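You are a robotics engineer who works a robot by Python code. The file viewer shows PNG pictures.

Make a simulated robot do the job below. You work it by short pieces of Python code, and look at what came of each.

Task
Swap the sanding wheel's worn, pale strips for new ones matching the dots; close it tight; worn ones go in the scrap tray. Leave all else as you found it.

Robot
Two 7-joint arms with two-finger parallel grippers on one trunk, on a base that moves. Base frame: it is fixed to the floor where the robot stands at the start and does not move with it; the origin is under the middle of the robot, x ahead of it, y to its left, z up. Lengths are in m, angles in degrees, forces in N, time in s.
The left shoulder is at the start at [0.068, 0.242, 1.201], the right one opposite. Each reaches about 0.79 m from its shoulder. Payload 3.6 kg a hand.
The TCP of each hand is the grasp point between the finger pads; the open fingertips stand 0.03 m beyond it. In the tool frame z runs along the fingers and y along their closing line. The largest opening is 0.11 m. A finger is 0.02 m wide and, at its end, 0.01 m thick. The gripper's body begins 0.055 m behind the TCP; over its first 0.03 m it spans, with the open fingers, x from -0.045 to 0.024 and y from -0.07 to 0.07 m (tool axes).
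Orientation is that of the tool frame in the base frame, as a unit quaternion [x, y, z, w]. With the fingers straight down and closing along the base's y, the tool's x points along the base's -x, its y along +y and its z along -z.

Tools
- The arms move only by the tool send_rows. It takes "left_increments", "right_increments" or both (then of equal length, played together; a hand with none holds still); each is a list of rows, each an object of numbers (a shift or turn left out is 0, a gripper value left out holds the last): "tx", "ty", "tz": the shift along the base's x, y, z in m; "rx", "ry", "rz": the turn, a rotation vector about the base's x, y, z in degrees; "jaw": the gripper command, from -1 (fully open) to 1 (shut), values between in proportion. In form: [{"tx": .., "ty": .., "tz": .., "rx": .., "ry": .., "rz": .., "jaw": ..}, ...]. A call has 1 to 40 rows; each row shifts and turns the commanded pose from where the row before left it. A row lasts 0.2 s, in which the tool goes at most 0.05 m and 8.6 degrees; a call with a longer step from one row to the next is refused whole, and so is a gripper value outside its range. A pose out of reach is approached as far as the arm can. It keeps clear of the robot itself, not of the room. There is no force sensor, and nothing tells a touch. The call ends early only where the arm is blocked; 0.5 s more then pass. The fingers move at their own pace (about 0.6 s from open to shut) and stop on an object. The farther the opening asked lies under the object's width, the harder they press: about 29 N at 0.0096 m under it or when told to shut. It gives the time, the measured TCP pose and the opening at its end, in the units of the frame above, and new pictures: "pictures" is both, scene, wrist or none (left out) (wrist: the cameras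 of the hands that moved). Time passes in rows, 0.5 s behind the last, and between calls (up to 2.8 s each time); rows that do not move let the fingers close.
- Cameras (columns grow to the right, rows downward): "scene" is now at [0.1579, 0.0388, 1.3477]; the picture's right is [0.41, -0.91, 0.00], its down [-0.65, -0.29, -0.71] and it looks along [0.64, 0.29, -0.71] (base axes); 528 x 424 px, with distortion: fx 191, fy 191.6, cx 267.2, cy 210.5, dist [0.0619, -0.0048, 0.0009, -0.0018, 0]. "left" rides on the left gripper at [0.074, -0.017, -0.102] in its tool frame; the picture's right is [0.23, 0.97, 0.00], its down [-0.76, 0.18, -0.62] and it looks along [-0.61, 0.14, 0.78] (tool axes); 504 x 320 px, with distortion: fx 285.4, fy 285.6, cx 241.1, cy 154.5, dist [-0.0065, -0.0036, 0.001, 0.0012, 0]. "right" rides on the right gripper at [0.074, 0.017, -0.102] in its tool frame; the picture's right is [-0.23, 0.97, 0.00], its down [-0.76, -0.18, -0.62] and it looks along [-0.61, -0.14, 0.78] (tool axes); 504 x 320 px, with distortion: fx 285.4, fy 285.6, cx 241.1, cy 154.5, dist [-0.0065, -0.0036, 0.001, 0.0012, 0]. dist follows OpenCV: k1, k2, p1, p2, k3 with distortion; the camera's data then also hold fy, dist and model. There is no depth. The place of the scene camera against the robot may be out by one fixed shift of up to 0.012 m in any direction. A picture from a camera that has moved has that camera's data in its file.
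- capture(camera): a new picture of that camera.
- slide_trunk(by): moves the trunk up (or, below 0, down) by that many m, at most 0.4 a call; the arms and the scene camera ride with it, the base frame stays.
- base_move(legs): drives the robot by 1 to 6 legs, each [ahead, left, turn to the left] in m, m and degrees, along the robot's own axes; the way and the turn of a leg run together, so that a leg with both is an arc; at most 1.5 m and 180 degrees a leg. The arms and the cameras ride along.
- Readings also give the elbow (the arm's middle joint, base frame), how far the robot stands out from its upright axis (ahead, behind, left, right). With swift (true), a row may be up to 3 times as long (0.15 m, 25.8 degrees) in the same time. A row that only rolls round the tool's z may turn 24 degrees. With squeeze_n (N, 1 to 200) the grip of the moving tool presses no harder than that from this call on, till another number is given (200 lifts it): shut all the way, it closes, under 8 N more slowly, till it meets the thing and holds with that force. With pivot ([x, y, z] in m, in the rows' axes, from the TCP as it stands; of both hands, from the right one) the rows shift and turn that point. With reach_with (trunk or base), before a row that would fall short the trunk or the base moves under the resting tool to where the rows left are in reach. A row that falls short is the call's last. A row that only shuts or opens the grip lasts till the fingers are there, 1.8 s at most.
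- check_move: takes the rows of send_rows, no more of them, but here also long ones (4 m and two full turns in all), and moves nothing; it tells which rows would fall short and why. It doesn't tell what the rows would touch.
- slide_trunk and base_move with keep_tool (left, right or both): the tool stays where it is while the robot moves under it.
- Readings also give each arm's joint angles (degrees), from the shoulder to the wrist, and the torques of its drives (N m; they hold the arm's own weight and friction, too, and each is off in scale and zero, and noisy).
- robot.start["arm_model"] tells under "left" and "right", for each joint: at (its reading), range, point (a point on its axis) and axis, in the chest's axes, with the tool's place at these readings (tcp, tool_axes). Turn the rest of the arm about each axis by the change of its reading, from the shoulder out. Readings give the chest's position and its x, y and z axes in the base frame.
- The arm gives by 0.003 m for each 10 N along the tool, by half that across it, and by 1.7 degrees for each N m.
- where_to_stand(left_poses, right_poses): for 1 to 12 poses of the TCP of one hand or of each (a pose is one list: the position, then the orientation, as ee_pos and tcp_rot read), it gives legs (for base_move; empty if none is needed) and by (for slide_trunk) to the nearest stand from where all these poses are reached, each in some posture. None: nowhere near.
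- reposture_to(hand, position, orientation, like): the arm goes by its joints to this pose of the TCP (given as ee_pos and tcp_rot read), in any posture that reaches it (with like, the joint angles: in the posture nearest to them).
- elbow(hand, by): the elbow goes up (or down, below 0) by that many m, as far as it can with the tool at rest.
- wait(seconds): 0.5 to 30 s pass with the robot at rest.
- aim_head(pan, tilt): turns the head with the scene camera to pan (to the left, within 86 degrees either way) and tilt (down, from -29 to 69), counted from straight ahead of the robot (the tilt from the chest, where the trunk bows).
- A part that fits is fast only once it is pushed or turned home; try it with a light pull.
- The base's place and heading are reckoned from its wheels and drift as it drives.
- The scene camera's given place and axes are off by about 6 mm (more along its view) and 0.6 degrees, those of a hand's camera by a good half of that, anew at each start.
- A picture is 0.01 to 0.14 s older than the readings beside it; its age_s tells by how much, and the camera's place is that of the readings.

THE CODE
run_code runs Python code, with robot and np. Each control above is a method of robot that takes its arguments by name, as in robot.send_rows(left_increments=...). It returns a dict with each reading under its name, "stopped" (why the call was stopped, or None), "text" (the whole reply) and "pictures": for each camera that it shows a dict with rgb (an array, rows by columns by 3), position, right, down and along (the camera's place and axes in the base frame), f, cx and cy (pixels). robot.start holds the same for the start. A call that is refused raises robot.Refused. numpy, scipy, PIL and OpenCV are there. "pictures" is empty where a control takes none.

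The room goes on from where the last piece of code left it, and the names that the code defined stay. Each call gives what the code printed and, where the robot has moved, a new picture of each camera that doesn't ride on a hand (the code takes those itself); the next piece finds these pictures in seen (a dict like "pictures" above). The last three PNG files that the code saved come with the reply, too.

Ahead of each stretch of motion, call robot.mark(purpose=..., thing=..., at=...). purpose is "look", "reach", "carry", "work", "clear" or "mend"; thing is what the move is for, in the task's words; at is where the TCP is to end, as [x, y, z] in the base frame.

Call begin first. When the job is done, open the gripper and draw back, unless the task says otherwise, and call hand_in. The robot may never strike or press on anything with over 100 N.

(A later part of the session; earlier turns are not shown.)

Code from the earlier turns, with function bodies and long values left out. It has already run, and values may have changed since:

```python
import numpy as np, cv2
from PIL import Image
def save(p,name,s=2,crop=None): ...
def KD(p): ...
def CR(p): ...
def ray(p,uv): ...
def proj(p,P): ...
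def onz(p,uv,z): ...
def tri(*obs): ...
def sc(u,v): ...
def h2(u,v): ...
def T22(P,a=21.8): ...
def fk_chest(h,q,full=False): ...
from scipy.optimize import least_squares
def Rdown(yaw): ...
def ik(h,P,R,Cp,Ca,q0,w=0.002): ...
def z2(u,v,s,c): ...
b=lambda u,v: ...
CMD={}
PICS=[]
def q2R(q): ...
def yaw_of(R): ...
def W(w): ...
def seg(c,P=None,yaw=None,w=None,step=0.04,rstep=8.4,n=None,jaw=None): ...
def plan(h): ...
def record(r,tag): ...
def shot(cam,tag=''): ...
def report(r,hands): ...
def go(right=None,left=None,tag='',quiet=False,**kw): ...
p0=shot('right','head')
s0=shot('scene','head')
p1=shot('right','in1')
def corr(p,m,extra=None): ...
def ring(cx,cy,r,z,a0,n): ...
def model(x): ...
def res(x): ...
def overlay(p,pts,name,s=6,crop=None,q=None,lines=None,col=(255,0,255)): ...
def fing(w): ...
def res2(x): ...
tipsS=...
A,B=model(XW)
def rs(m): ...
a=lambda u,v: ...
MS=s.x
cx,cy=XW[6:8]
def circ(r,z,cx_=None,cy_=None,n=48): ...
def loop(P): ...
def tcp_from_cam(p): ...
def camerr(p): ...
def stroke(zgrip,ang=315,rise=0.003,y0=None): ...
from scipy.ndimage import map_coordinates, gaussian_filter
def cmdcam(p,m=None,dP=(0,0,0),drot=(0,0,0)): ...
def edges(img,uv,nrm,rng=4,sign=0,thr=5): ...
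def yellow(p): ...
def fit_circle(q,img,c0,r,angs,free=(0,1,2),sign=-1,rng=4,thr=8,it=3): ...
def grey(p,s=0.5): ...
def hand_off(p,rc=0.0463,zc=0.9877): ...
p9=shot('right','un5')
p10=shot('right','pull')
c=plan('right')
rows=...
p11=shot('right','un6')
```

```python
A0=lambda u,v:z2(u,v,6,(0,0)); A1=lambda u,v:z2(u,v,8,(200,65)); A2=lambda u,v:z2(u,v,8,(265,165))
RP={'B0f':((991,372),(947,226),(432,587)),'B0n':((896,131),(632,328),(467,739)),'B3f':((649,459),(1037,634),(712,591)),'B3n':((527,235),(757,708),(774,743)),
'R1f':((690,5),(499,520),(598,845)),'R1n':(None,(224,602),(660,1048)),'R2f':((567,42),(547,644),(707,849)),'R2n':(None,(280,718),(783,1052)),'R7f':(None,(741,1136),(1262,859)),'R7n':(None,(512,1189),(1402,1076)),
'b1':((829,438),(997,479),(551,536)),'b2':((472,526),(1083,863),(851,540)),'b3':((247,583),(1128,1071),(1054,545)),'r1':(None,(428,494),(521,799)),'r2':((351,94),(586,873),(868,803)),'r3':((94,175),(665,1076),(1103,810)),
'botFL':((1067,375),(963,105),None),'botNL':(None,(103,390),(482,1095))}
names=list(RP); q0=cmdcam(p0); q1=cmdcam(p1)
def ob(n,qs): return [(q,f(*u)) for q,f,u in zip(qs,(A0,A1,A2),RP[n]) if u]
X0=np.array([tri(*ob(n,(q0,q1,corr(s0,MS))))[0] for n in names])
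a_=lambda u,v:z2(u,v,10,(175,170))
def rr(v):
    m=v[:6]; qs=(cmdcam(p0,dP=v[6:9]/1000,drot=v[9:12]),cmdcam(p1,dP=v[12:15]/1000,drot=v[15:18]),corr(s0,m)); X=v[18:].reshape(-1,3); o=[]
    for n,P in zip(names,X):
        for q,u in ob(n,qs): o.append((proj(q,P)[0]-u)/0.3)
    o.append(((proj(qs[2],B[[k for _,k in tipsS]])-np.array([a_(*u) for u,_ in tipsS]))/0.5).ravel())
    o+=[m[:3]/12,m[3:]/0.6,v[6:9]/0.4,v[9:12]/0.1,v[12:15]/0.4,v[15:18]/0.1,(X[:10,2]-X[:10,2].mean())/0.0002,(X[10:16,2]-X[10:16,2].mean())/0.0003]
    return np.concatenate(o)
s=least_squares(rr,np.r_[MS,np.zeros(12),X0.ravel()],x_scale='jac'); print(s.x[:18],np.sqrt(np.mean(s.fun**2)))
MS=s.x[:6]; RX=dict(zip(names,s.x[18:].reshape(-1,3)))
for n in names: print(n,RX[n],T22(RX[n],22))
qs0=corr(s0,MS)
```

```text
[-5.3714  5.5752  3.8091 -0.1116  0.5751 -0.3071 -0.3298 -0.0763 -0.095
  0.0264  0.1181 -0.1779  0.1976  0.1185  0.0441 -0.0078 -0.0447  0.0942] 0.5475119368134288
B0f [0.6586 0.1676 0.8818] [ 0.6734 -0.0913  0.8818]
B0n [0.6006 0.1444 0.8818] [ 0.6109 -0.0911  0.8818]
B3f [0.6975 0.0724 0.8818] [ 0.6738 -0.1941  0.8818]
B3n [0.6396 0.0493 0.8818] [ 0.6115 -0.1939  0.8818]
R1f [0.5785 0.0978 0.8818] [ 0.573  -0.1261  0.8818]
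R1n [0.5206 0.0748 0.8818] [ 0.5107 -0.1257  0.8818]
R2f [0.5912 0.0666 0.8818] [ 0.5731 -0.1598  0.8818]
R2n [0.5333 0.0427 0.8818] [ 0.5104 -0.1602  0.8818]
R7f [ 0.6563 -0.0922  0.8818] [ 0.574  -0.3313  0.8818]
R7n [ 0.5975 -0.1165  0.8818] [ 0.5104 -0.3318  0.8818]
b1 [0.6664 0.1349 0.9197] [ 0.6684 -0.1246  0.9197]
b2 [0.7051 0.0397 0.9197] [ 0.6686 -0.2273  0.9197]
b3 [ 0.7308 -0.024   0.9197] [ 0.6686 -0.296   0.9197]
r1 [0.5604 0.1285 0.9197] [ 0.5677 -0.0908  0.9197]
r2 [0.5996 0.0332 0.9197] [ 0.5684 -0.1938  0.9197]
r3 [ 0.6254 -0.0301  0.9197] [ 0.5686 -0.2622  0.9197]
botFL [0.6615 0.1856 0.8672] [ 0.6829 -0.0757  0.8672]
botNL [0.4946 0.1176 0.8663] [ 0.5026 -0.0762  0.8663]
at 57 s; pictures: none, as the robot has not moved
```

```python
def TB(n,l,z,a=22.0):
    c_,s_=np.cos(np.radians(a)),np.sin(np.radians(a)); return np.array([c_*n-s_*l,s_*n+c_*l,z])
def path(c,wps,step=0.042,rstep=8.3,blend=0.025,jaws=None,v0=0.3,v1=0.2,acc=0.33):
    """flowing rows through waypoints [(P,yaw),...]; jaws: {fraction of way: opening}"""
    V=[np.r_[c['P'],c['yaw']]]
    for P,y in wps: V.append(np.r_[P,V[-1][3] if y is None else y])
    pts=[V[0]]
    for i in range(1,len(V)-1):
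        a0,b0,c0=V[i-1],V[i],V[i+1]; l1=np.linalg.norm((b0-a0)[:3]); l2=np.linalg.norm((c0-b0)[:3])
        u=b0+(a0-b0)*min(0.5,blend/max(l1,1e-6)); w_=b0+(c0-b0)*min(0.5,blend/max(l2,1e-6))
        for t_ in np.linspace(0,1,12): pts.append((1-t_)**2*u+2*t_*(1-t_)*b0+t_**2*w_)
    pts.append(V[-1]); pts=np.array(pts); d=np.diff(pts,axis=0)
    cost=np.maximum(np.linalg.norm(d[:,:3],axis=1)/step,abs(d[:,3])/rstep); S=np.r_[0,np.cumsum(cost+1e-9)]; T=S[-1]
    n=1
    while True:
        i=np.arange(n); sp=np.minimum(1,np.minimum(v0+acc*i,v1+acc*(n-1-i)))
        if sp.sum()>=T: break
        n+=1
    ss=np.r_[0,np.cumsum(sp)]*T/sp.sum(); Q=np.array([np.interp(ss,S,pts[:,k]) for k in range(4)]).T; Q[-1]=V[-1]
    rows=[dict(tx=float(e[0]),ty=float(e[1]),tz=float(e[2]),rz=float(e[3])) for e in np.diff(Q,axis=0)]
    for f,w in sorted((jaws or {}).items()):
        k=min(n-1,int(np.searchsorted(ss,f*T))); rows[k]['jaw']=W(w); c['jaw']=W(w)
    c['P']=V[-1][:3].copy(); c['yaw']=float(V[-1][3]); c['R']=Rdown(c['yaw'])
    return rows
ZT=0.868
NUT=TB(0.738,-0.245,ZT)
c=plan('right'); P=c['P'].copy()
rows=path(c,[(P+[0,0,0.03],None),(TB(0.70,-0.10,1.06),200),(NUT+[0,0,0.09],179.7),(NUT+[0,0,0.031],None)])
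print(len(rows),robot.check_move(right_increments=rows)['text'])
robot.mark(purpose='carry',thing="sanding wheel's nut",at=list(NUT+[0,0,0.0235]))
r=go(right=(c,rows),tag='nut above'); p12=shot('right','nutabove'); s12=shot('scene')
save(p12,'a.png',3); save(s12,'b.png',6,(215,140,435,300))
```

```text
14 every row is in reach
right pos [0.776, 0.0486, 0.9007] err mm [-0.  -0.7  1.7] rot err [ 0.23 -0.    0.3 ] w 0.0378 
   q [98.5, 39.5, -114.0, 71.9, -104.4, 80.4, -150.2] tau [14.21, -1.32, 5.01, -0.15, -0.06, -0.03, 0.08]
t 60.3 stopped None chest [0.175, 0.1367, 1.2042]
at 60 s; pictures: scene, a.png, b.png
```

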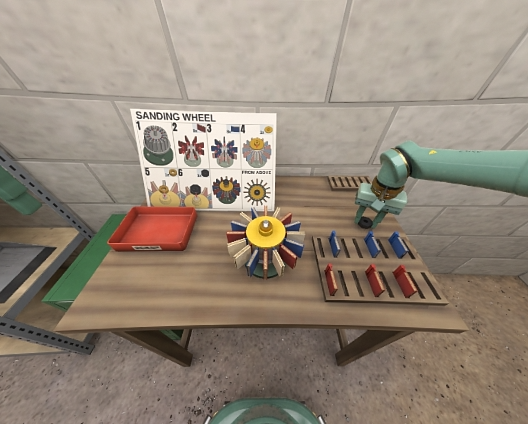

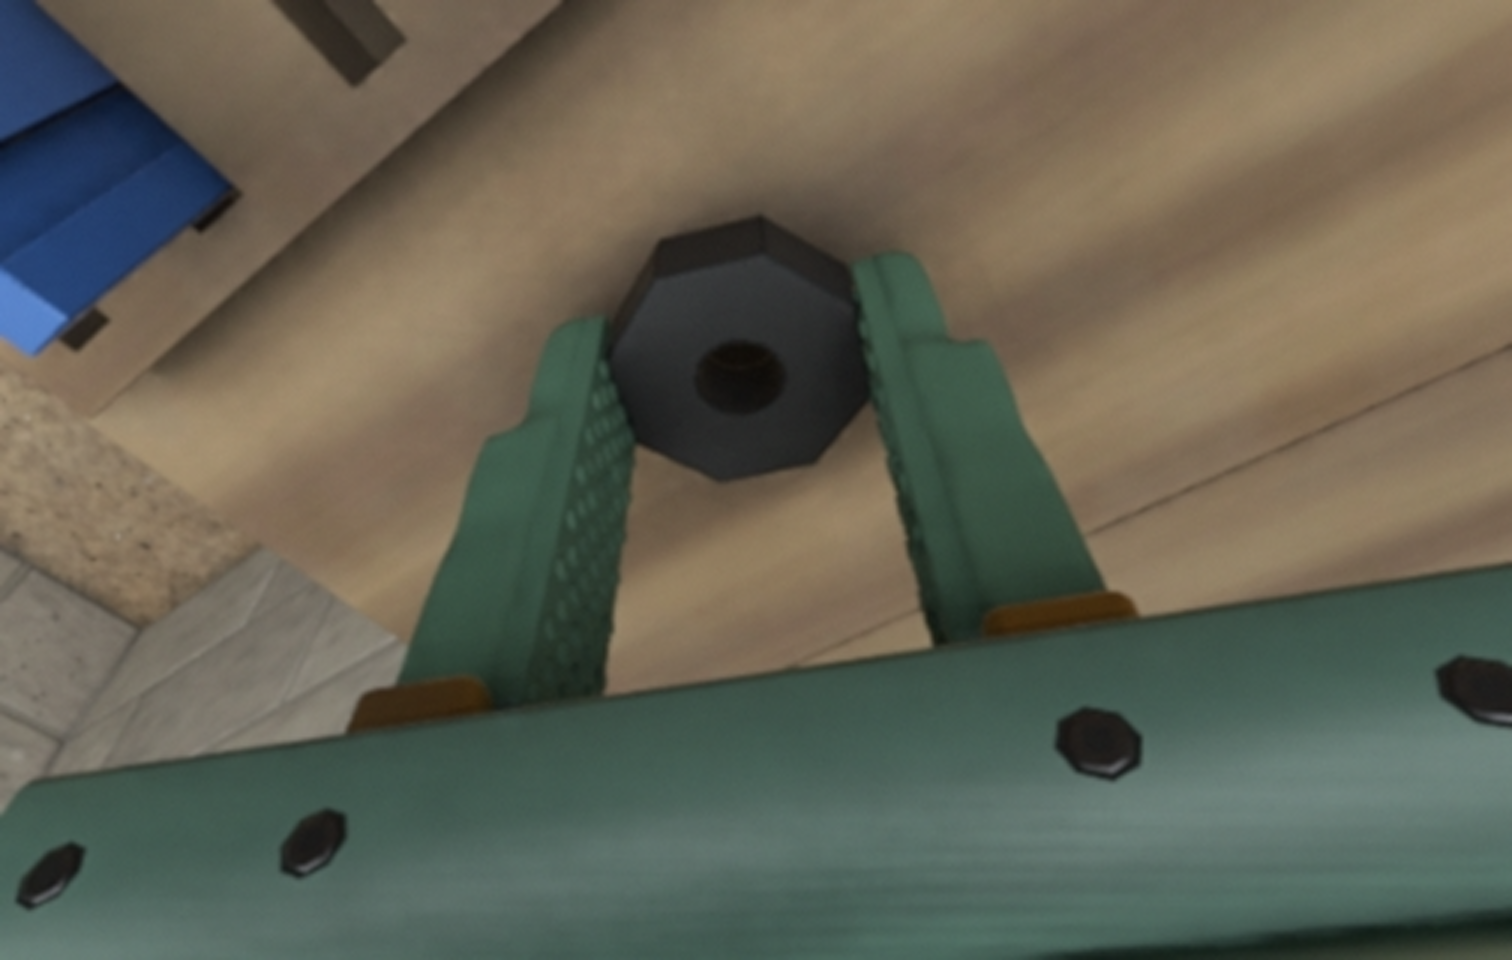

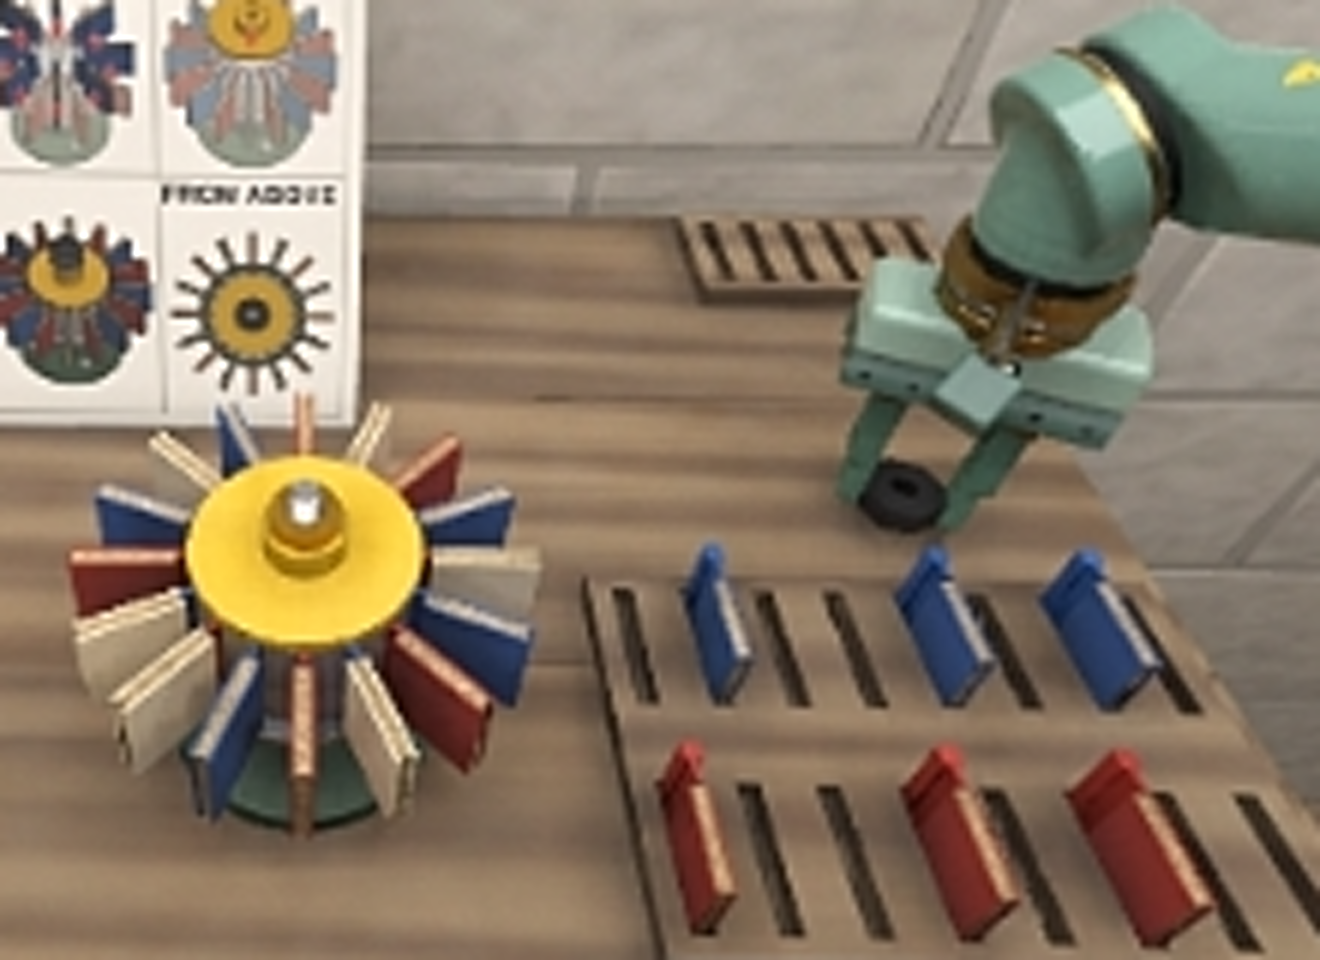

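```python
c=plan('right'); rows=seg(c,NUT+[0,0,0.0225],step=0.003)+seg(c)
r=go(right=(c,rows),tag='nut down'); p13=shot('right','nutdown'); print(camerr(p12),camerr(p13))
# how far did the camera really sink? rack slot corner
def track(pa,pb,uv,h=10,srch=25):
    a0=grey(pa,0.3).astype(np.float32); b0=grey(pb,0.3).astype(np.float32); u,v=int(uv[0]),int(uv[1])
    T=a0[v-h:v+h+1,u-h:u+h+1]; M=cv2.matchTemplate(b0,T,cv2.TM_CCOEFF_NORMED)
    m=np.full_like(M,-1); y0,x0=max(0,v-h-srch),max(0,u-h-srch); m[y0:v-h+srch,x0:u-h+srch]=M[y0:v-h+srch,x0:u-h+srch]
    y,x=np.unravel_index(np.argmax(m),m.shape)
    dx=(M[y,x-1]-M[y,x+1])/(2*(M[y,x-1]-2*M[y,x]+M[y,x+1])); dy=(M[y-1,x]-M[y+1,x])/(2*(M[y-1,x]-2*M[y,x]+M[y+1,x]))
    return (u,v),(x+h+dx,y+h+dy),M[y,x]
for uv in [(120,24),(74,66),(30,112)]:
    u0,u1,sc_=track(p12,p13,uv); P=onz(cmdcam(p12),u0,0.8818)
    s=least_squares(lambda d:proj(cmdcam(p13,dP=(0,0,d[0])),P)[0]-u1,[0.],x_scale=0.001); print(T22(P,22),sc_,s.x*1000,s.fun)
save(p13,'a.png',2)
```

```text
right pos [0.7758, 0.0482, 0.9] err mm [-0.2 -1.1  9.5] rot err [-0.   -0.11  0.3 ] w 0.0378 
   q [98.3, 39.2, -114.0, 71.4, -104.5, 80.3, -150.2] tau [8.03, -1.54, 0.99, 1.69, 0.35, -0.24, 0.04]
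t 61.2 stopped None chest [0.1744, 0.1353, 1.2047]
(array([ 1.2 , -0.07,  0.89]), array([0.32, 0.09, 0.27])) (array([ 1.56, -1.8 ,  8.39]), array([ 0.04, -0.23,  0.25]))
[ 0.6741 -0.2608  0.8818] 0.9945426 [6.4321] [0.2021 0.2568]
[ 0.6736 -0.2905  0.8818] 0.9906361 [7.0427] [0.2203 0.2667]
[ 0.6747 -0.3277  0.8818] 0.9770855 [7.5147] [0.2234 0.2544]
at 61 s; pictures: scene, a.png
```

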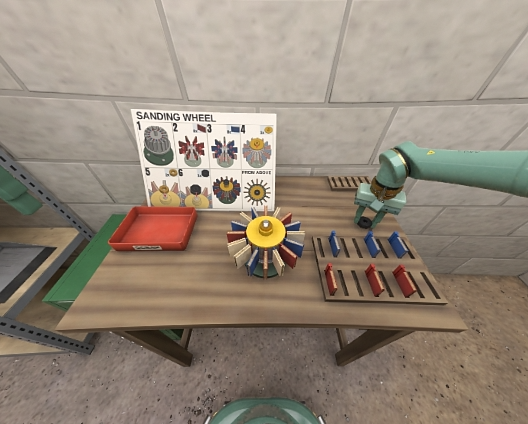

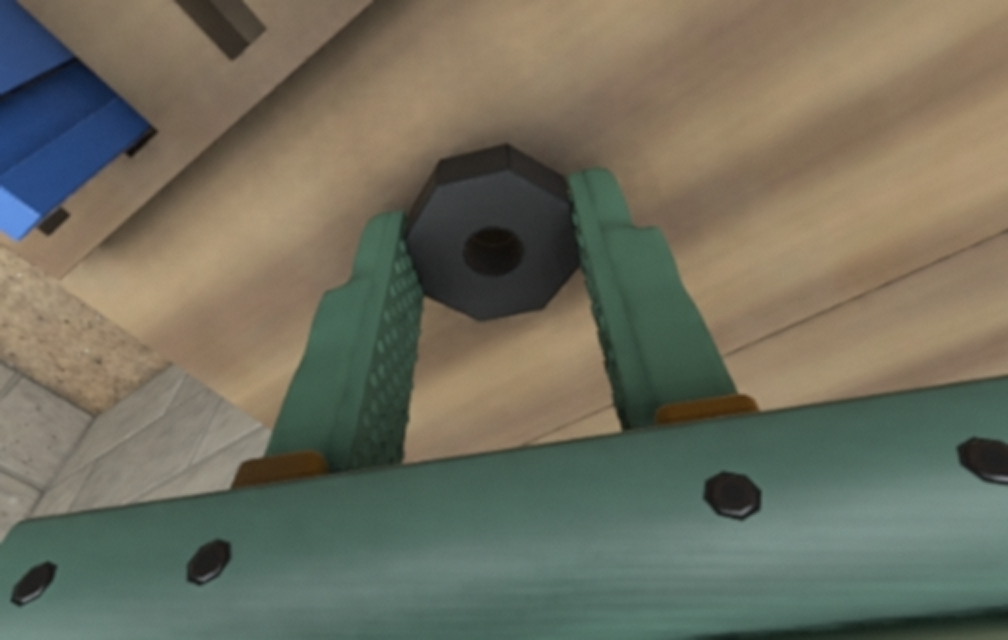

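```python
def line_pts(p,u0,u1,n=25,rng=3):
    g=grey(p,0.7); u0=np.array(u0,float);u1=np.array(u1,float); d=(u1-u0)/np.linalg.norm(u1-u0); nn=np.array([-d[1],d[0]]); out=[]
    s=np.arange(-rng,rng+.01,.1)
    for f in np.linspace(0,1,n):
        c0=u0+f*(u1-u0); v=np.mean([map_coordinates(g,[c0[1]+k*d[1]+s*nn[1],c0[0]+k*d[0]+s*nn[0]],order=3,mode='nearest') for k in(-3,-1.5,0,1.5,3)],0)
        v=v-np.linspace(v[0],v[-1],len(v)); out.append(c0+s[np.argmin(v)]*nn)
    return np.array(out)
c3=lambda u,v:z2(u,v,3,(0,0))
L12=line_pts(p12,c3(1110,526),c3(1490,353)); L0=line_pts(p0,c3(560,402),c3(750,352))
for z in (0.866,0.870,0.874,0.878):
    a1=np.array([T22(onz(cmdcam(p12),u,z),22) for u in L12]); a0=np.array([T22(onz(cmdcam(p0),u,z),22) for u in L0])
    print(z,np.median(a1[:,0]),np.polyfit(a1[:,1],a1[:,0],1),a1[[0,-1],1],'|',np.median(a0[:,0]),a0[[0,-1],1],np.std(a0[:,0]))
save(p0,'a.png',5,(60,80,300,220)); save(shot('scene'),'b.png',16,(345,195,400,245))
# rack's right far corner and side in p12
for uv in [(95,415),(153,372),(262,546),(400,640)]:
    print([np.round(T22(onz(cmdcam(p12),c3(*uv),z),22),4) for z in (0.868,0.875,0.8818)])
```

```text
0.866 0.8260837318092683 [-0.0079  0.8247] [-0.2103 -0.1383] | 0.8248361905896672 [-0.112  0.019] 0.0053295632885334565
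0.87 0.8216987155110856 [-0.0079  0.8203] [-0.2102 -0.1402] | 0.8223933404943575 [-0.1104  0.0195] 0.005284223709844515
0.874 0.8173136992129031 [-0.0079  0.8159] [-0.21   -0.1422] | 0.8199504903990482 [-0.1089  0.0199] 0.005238884131155595
0.878 0.8129286829147205 [-0.0079  0.8115] [-0.2098 -0.1442] | 0.8175076403037386 [-0.1074  0.0203] 0.005193544552466673
[array([ 0.6841, -0.3577,  0.868 ]), array([ 0.6838, -0.3496,  0.875 ]), array([ 0.6835, -0.3418,  0.8818])]
[array([ 0.6851, -0.3396,  0.868 ]), array([ 0.6848, -0.3325,  0.875 ]), array([ 0.6844, -0.3256,  0.8818])]
[array([ 0.7242, -0.3611,  0.868 ]), array([ 0.7218, -0.3528,  0.875 ]), array([ 0.7194, -0.3448,  0.8818])]
[array([ 0.7625, -0.3607,  0.868 ]), array([ 0.7581, -0.3524,  0.875 ]), array([ 0.7538, -0.3445,  0.8818])]
at 61 s; pictures: a.png, b.png
```

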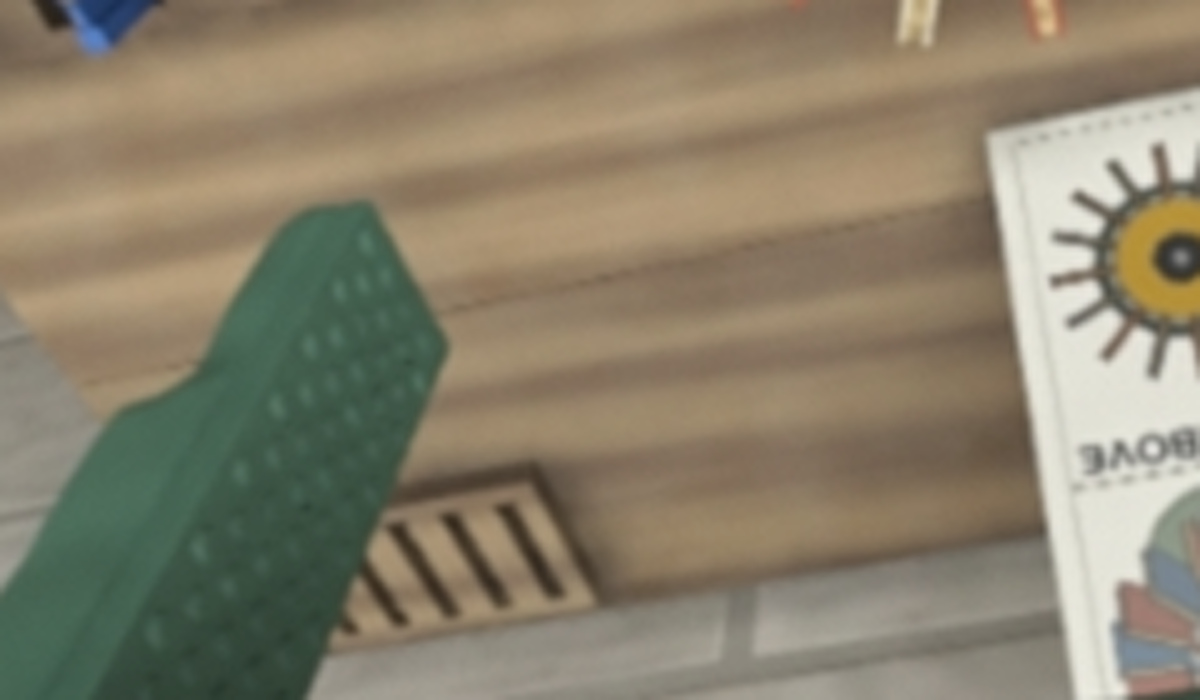

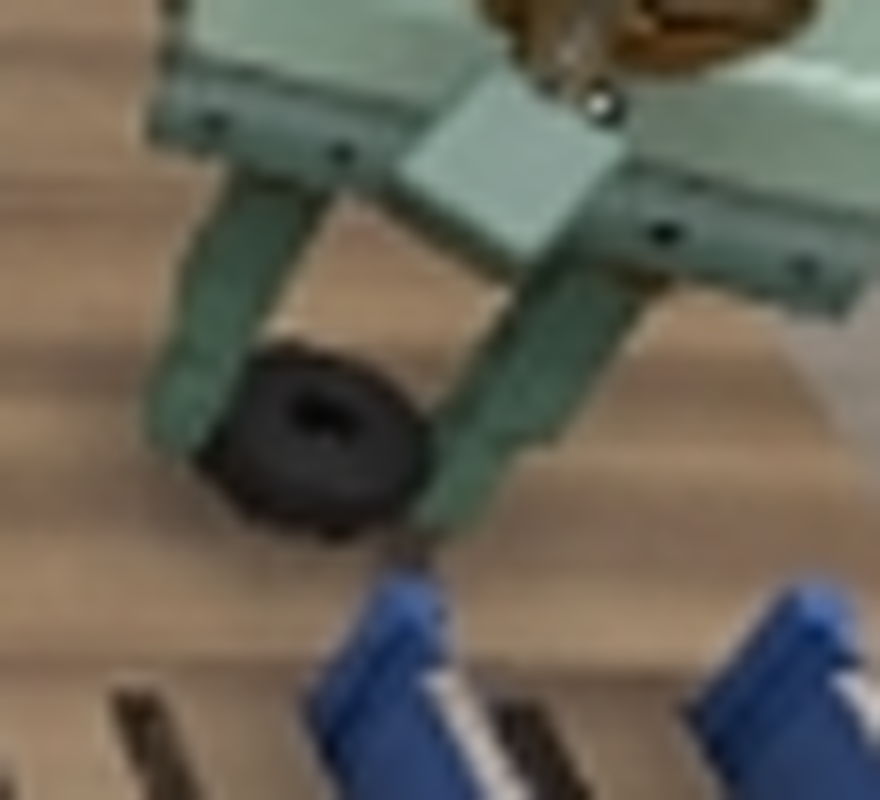

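```python
c5=lambda u,v:z2(u,v,5,(60,80))
L0=line_pts(p0,c5(470,306),c5(960,203),rng=2)
def edge_pts(p,u0,u1,n=15,rng=4,ch=None):
    f=p['rgb'].astype(float); g=gaussian_filter(f[...,0]-f[...,2],0.7) if ch is None else ch
    u0=np.array(u0,float);u1=np.array(u1,float); d=(u1-u0)/np.linalg.norm(u1-u0); uv=u0+np.linspace(0,1,n)[:,None]*(u1-u0)
    e,ok=edges(g,uv,np.tile([-d[1],d[0]],(n,1)),rng,0,2); return e[ok]
E0=edge_pts(p0,c5(10,300),c5(90,402)); E12=edge_pts(p12,c3(280,558),c3(385,630)); ES=edge_pts(s0,A2(930,250),A2(1120,540))
for z in (0.862,0.866,0.870,0.874,0.878):
    f=lambda q,L:np.array([T22(onz(q,u,z),22) for u in L])
    a1,a0=f(cmdcam(p12),L12),f(cmdcam(p0),L0)
    print(z,'seam',np.median(a1[:,0]).round(4),np.median(a0[:,0]).round(4),np.std(a0[:,0]).round(4),'edge',np.median(f(cmdcam(p12),E12)[:,1]).round(4),np.median(f(cmdcam(p0),E0)[:,1]).round(4),np.median(f(qs0,ES)[:,1]).round(4))
# nut in the scene picture
sN=PICS[-1]; print('nut top by scene',[np.round(T22(onz(corr(sN,MS),z2(322,412,16,(345,195)),z),22),4) for z in (0.882,0.888)])
```

```text
0.862 seam 0.8305 0.8288 0.0009 edge -0.3676 -0.3696 -0.371
0.866 seam 0.8261 0.8264 0.0009 edge -0.3629 -0.3659 -0.3674
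0.87 seam 0.8217 0.8239 0.0009 edge -0.3582 -0.3622 -0.3637
0.874 seam 0.8173 0.8214 0.0009 edge -0.3535 -0.3585 -0.3601
0.878 seam 0.8129 0.819 0.0009 edge -0.3488 -0.3548 -0.3564
nut top by scene [array([ 0.7468, -0.2537,  0.882 ]), array([ 0.7414, -0.2495,  0.888 ])]
at 61 s; pictures: none, as the robot has not moved
```

```python
q=corr(s12,MS)
v,n,e=fit_circle(q,yellow(s12),[cx,cy,0.9877],0.0463,np.arange(0,360,4),free=(0,1)); print(v,n,e)
L=[circ(0.0463,0.9877,v[0],v[1]),circ(0.016,0.9877,v[0],v[1]),circ(0.016,1.002,v[0],v[1]),circ(0.012,1.010,v[0],v[1]),circ(0.005,1.0214,v[0],v[1])]
ims=[overlay(s12,None,None,24,(250,212,282,244),q,l_) for l_ in ([],L)]
Image.fromarray(np.hstack(ims)).save('a.png')
L=[circ(0.016,0.9877),circ(0.016,1.002),circ(0.012,1.002),circ(0.012,1.010)]
ims=[overlay(p11,None,None,10,(205,45,285,105),cmdcam(p11,dP=(-0.0006,0.0004,0)),l_) for l_ in ([],L)]
Image.fromarray(np.hstack(ims)).save('b.png')
```

```text
[0.5454 0.2917 0.9877 0.0463] 90 0.23
at 61 s; pictures: a.png, b.png
```

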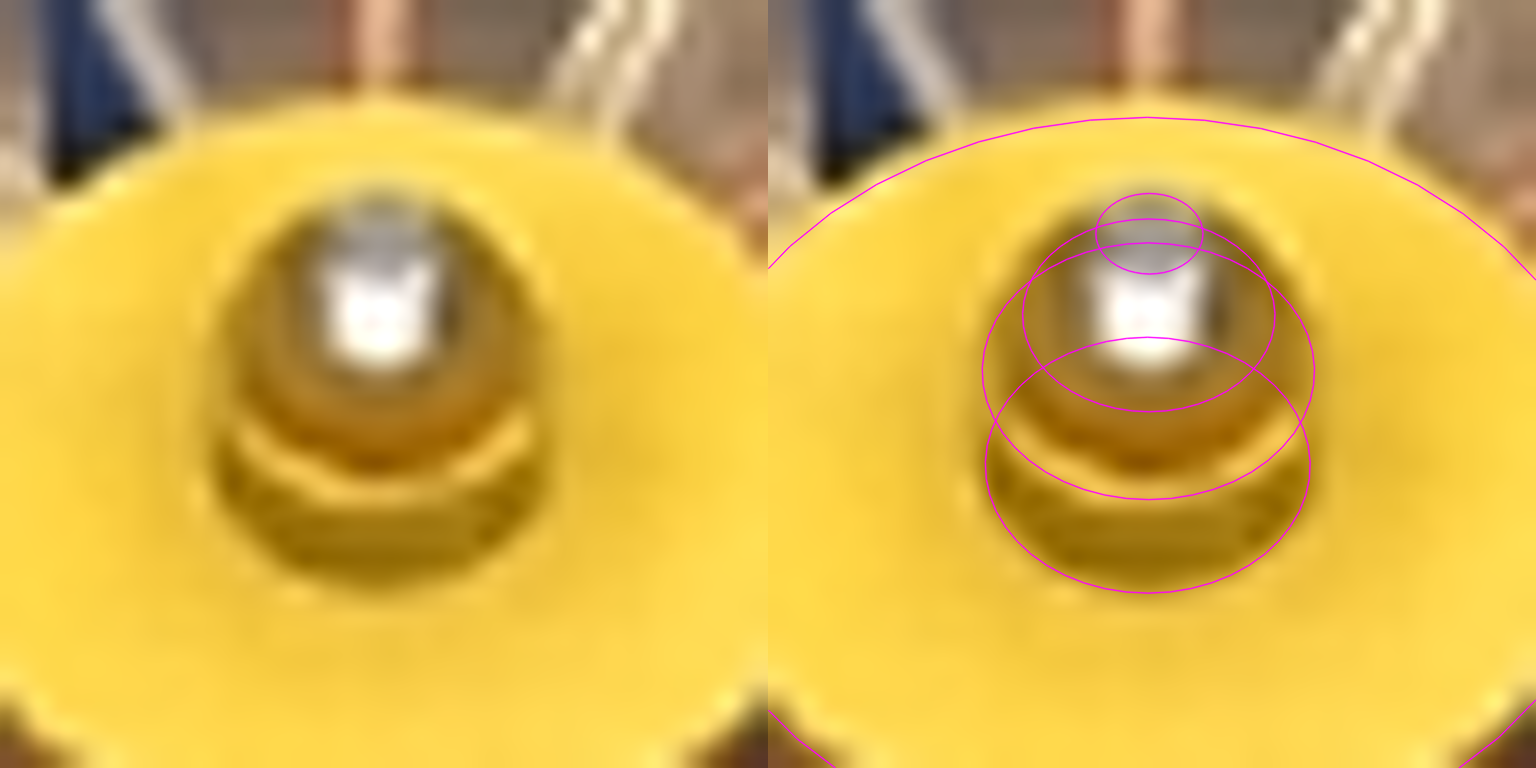

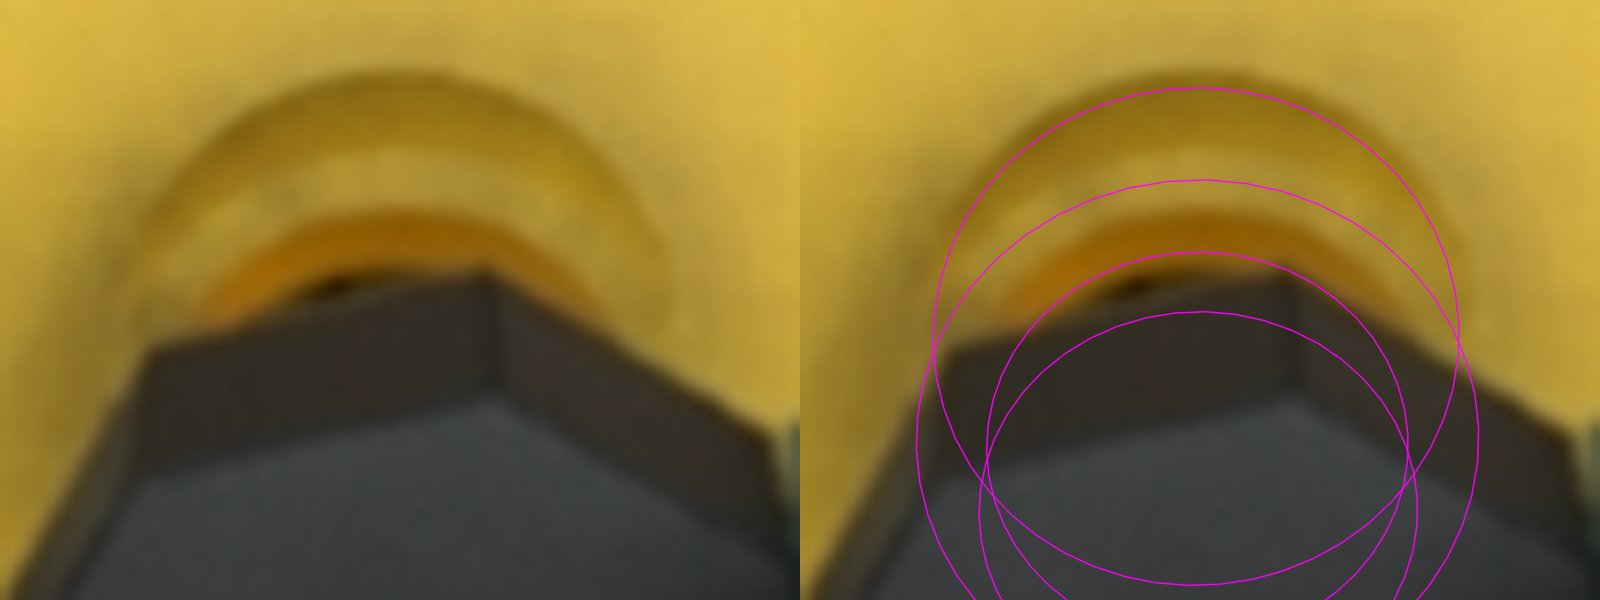

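```python
ZT=0.866; NUT=TB(0.738,-0.245,ZT); NUTZ=0.8985
robot.mark(purpose='clear',thing="sanding wheel's nut",at=list(NUT+[0,0,0.06]))
c=plan('right'); rows=seg(c,[NUT[0],NUT[1],NUTZ-0.001],step=0.004)+seg(c,w=0.052)+seg(c,[NUT[0],NUT[1],0.925],step=0.014)
r=go(right=(c,rows),tag='nut left'); p14=shot('right','nutleft')
robot.mark(purpose='reach',thing="sanding wheel's washer",at=[cx,cy,1.023])
c=plan('right'); rows=path(c,[([NUT[0],NUT[1],0.99],None),(TB(0.68,-0.08,1.075),180),([cx,cy,1.075],180),([cx,cy,1.058],180)],blend=0.05,jaws={0.3:0.044})
r=go(right=(c,rows),tag='washer above'); p15=shot('right','washerabove'); print(len(rows),hand_off(p15))
save(p14,'a.png',2); save(p15,'b.png',8,(160,10,330,150))
```

```text
right pos [0.7761, 0.0489, 0.9264] err mm [ 0.1 -0.4  1.4] rot err [-0.   -0.11  0.3 ] w 0.0519 
   q [102.0, 40.4, -114.2, 74.1, -104.6, 83.5, -150.6] tau [14.54, -0.92, 4.42, -0.43, 0.01, 0.09, -0.07]
t 62.8 stopped None chest [0.1754, 0.1361, 1.2047]
right pos [0.545, 0.2933, 1.0611] err mm [-1.8  1.1  3.1] rot err [-0.11  0.34  0.  ] w 0.0439 
   q [114.7, 10.2, -101.8, 92.0, -102.8, 97.5, -108.7] tau [12.61, 0.85, 5.98, -0.8, -0.01, -0.15, -0.05]
t 65.8 stopped None chest [0.1755, 0.1361, 1.2047]
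13 (array([-1.23,  0.15,  2.46]), 53, 0.13)
at 66 s; pictures: scene, a.png, b.png
```

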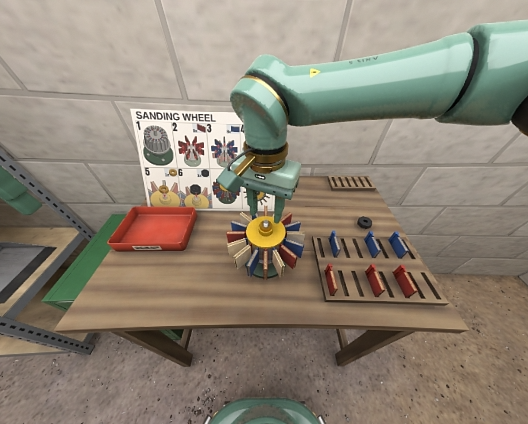

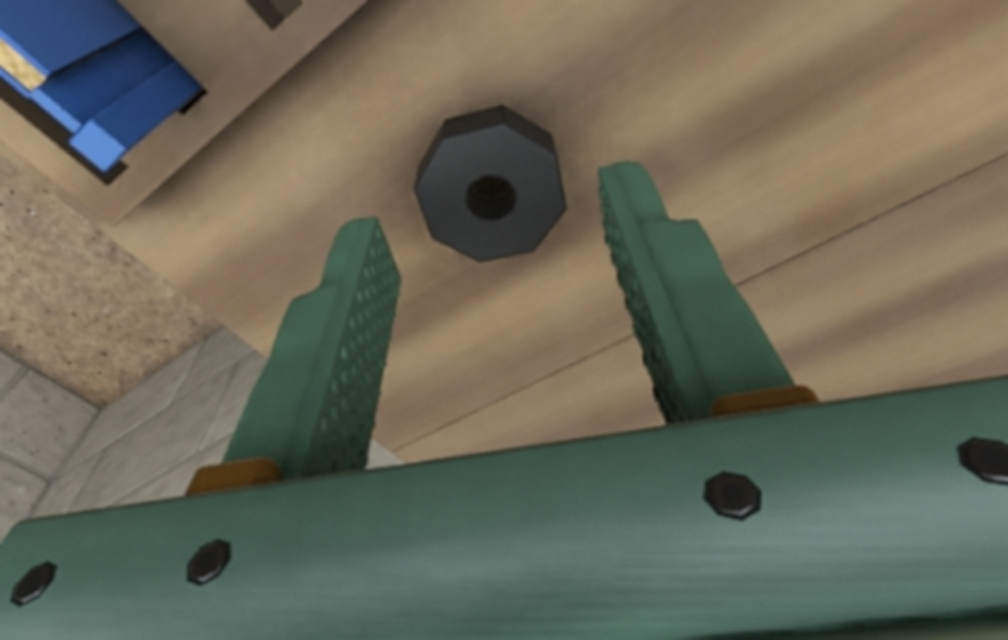

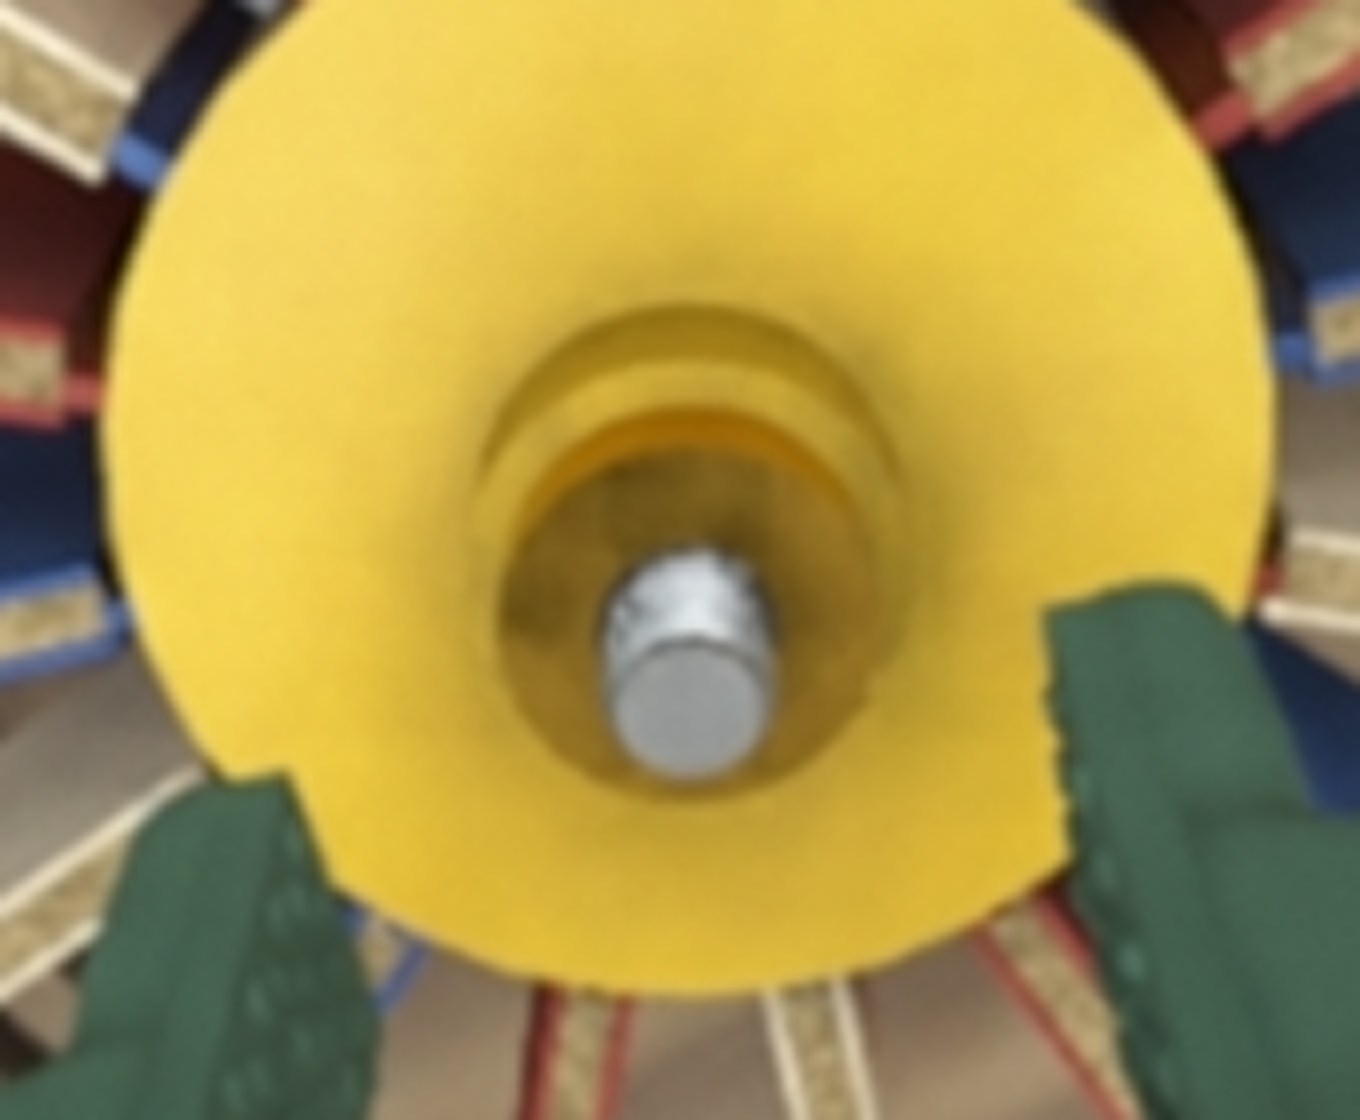

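```python
p16=shot('right','washerabove2'); off,n,e=hand_off(p16); print(off,n,e,camerr(p15),camerr(p16))
q=cmdcam(p16,dP=off/1000); G=grey(p16); y=180
f=p16['rgb'].astype(float); Gg=gaussian_filter(f[...,1],0.5); Gb=gaussian_filter(f[...,2],0.5)
print('boss base',fit_circle(q,Gg,[cx,cy,0.9877],0.017,np.arange(-70,71,5)+y,free=(3,),sign=1,rng=2,thr=2))
rb=fit_circle(q,Gg,[cx,cy,0.9877],0.017,np.arange(-70,71,5)+y,free=(3,),sign=1,rng=2,thr=2)[0][3]
print('boss top',fit_circle(q,Gg,[cx,cy,0.9995],rb,np.arange(-50,51,5)+y,free=(2,),sign=-1,rng=2,thr=2))
vw=fit_circle(q,Gg,[cx,cy,1.008],0.0135,np.r_[np.arange(90,271,6)]+y,free=(2,3),sign=1,rng=3,thr=2); print('washer top',vw)
print('washer base',fit_circle(q,Gg,[cx,cy,1.0],vw[0][3],np.arange(-50,51,5)+y,free=(2,),sign=1,rng=2,thr=2))
L=[circ(rb,0.9877),circ(rb,0.9995),circ(vw[0][3],0.9995),circ(vw[0][3],vw[0][2]),circ(0.006,vw[0][2]),circ(0.0052,1.0214)]
overlay(p16,None,'a.png',14,(210,40,285,120),q,L)
```

```text
[-1.21  0.14  2.4 ] 53 0.13 (array([-0.97, -0.71,  3.63]), array([-0.15,  0.09, -0.04])) (array([-0.97, -0.71,  3.63]), array([-0.15,  0.09, -0.04]))
boss base (array([0.5468, 0.2922, 0.9877, 0.0169]), 29, 0.09)
boss top (array([0.5468, 0.2922, 1.0003, 0.0169]), 21, 0.13)
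washer top (array([0.5468, 0.2922, 1.0088, 0.0141]), 29, 0.09)
washer base (array([0.5468, 0.2922, 1.0015, 0.0141]), 21, 0.06)
at 66 s; pictures: a.png
```

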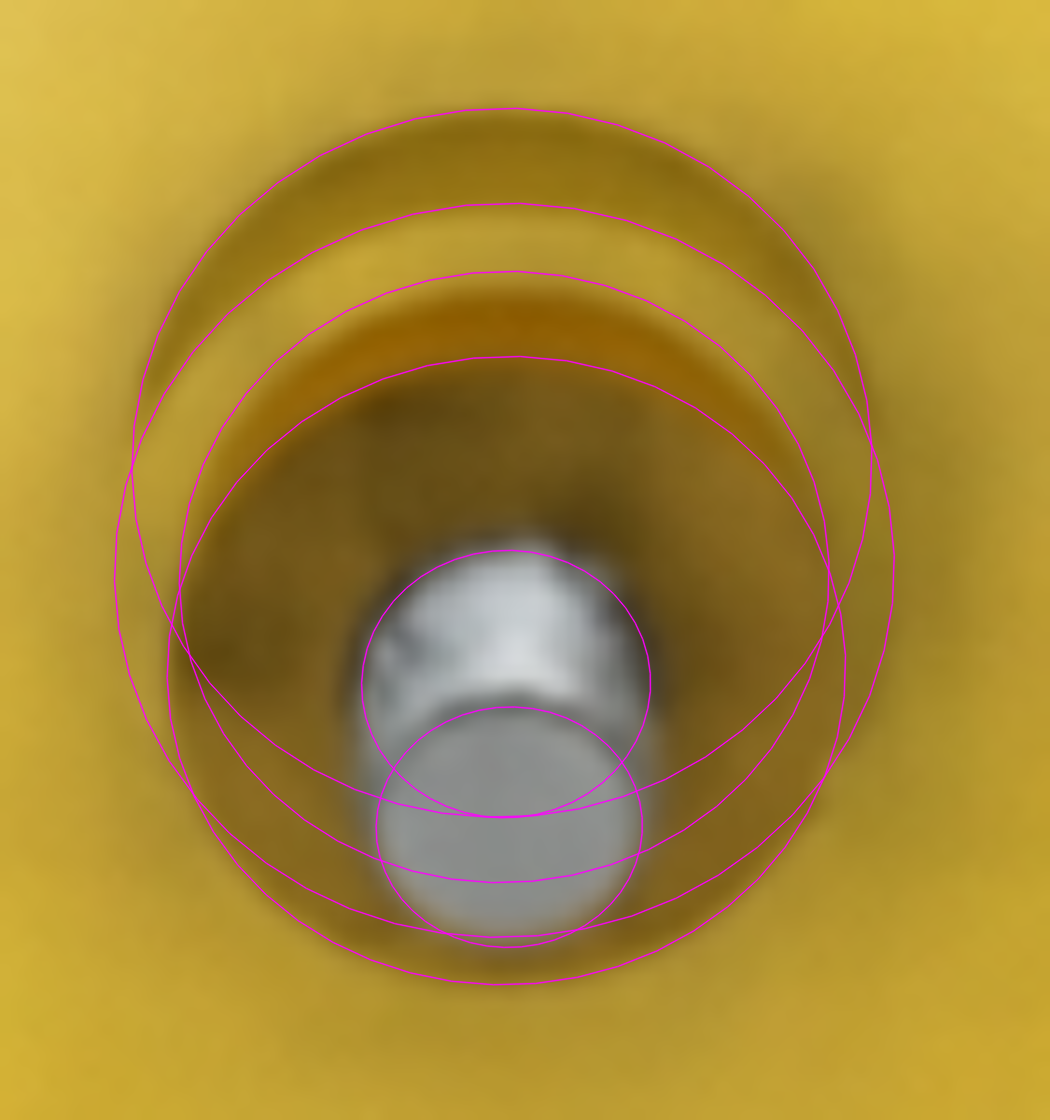

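```python
c=plan('right'); rows=path(c,[([cx+0.0010,cy-0.0001,1.0216],None)],step=0.02)
r=go(right=(c,rows),tag='washer at'); p17=shot('right','washerat'); off,n,e=hand_off(p17); print(off,n,e,'actual',CMD['right']['P']+off/1000)
save(p17,'a.png',4,(100,0,400,220))
```

```text
right pos [0.5478, 0.2913, 1.0239] err mm [-0.  -0.8  2.3] rot err [-0.11  0.34  0.  ] w 0.0439 
   q [110.8, 10.1, -103.8, 92.7, -105.1, 93.7, -106.3] tau [13.02, 0.69, 5.32, -0.2, -0.08, -0.1, 0.06]
t 67.1 stopped None chest [0.1754, 0.1362, 1.2047]
[-0.53 -0.15  1.82] 65 0.2 actual [0.5473 0.2919 1.0234]
at 67 s; pictures: scene, a.png
```

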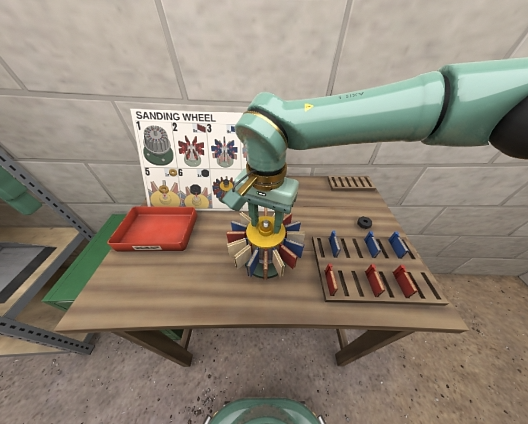

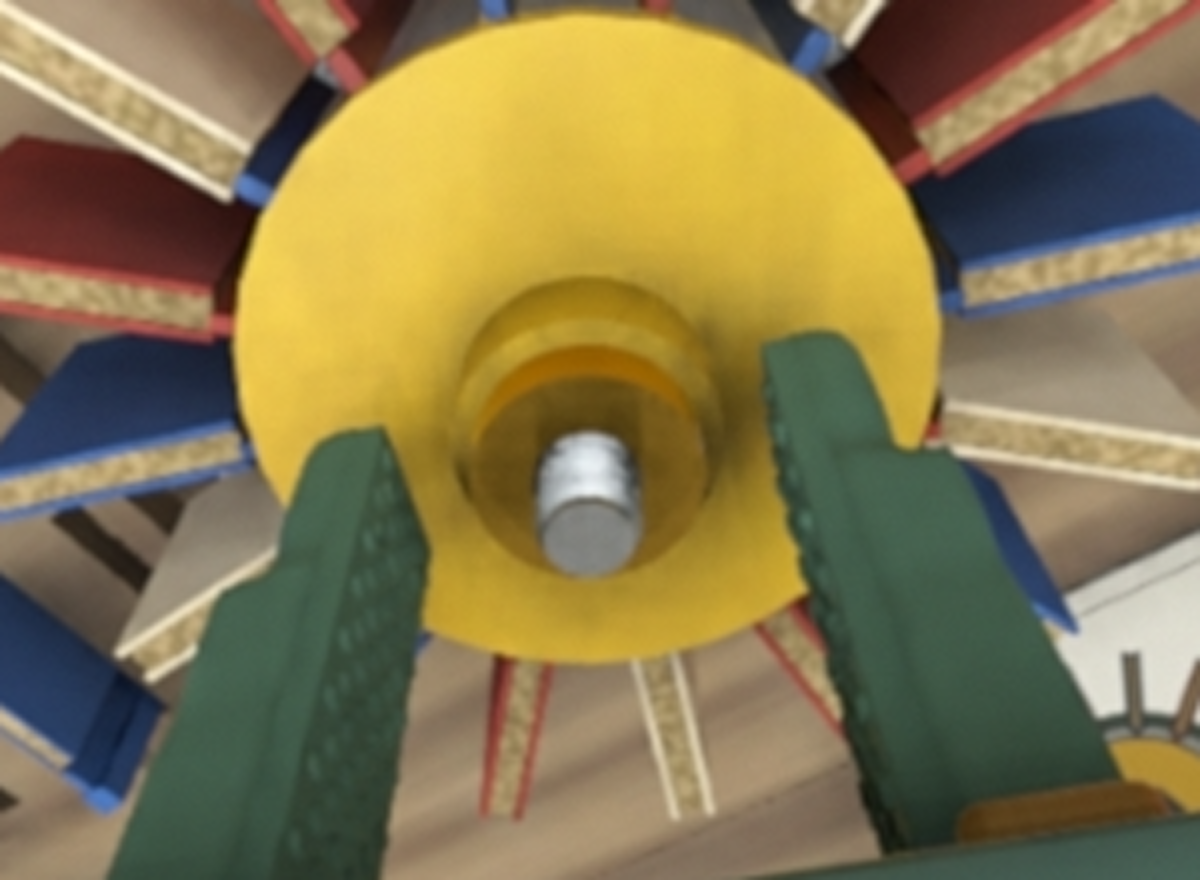

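```python
c=plan('right'); rows=seg(c,jaw=1.)
r=go(right=(c,rows),tag='washer grip'); p18=shot('right','washergrip'); off,n,e=hand_off(p18); print(off,n,e,'actual',CMD['right']['P']+off/1000)
save(p18,'a.png',4,(100,0,400,220))
```

```text
right pos [0.5477, 0.2915, 1.0242] err mm [-0.1 -0.6  2.6] rot err [-0.11  0.34  0.  ] w 0.0266 
   q [110.8, 10.1, -103.8, 92.6, -105.2, 93.7, -106.3] tau [12.53, -0.44, 5.22, 0.54, 0.25, -0.02, 0.02]
t 68.3 stopped None chest [0.1754, 0.1361, 1.2048]
[-0.18 -0.38  1.64] 65 0.18 actual [0.5476 0.2917 1.0232]
at 68 s; pictures: scene, a.png
```

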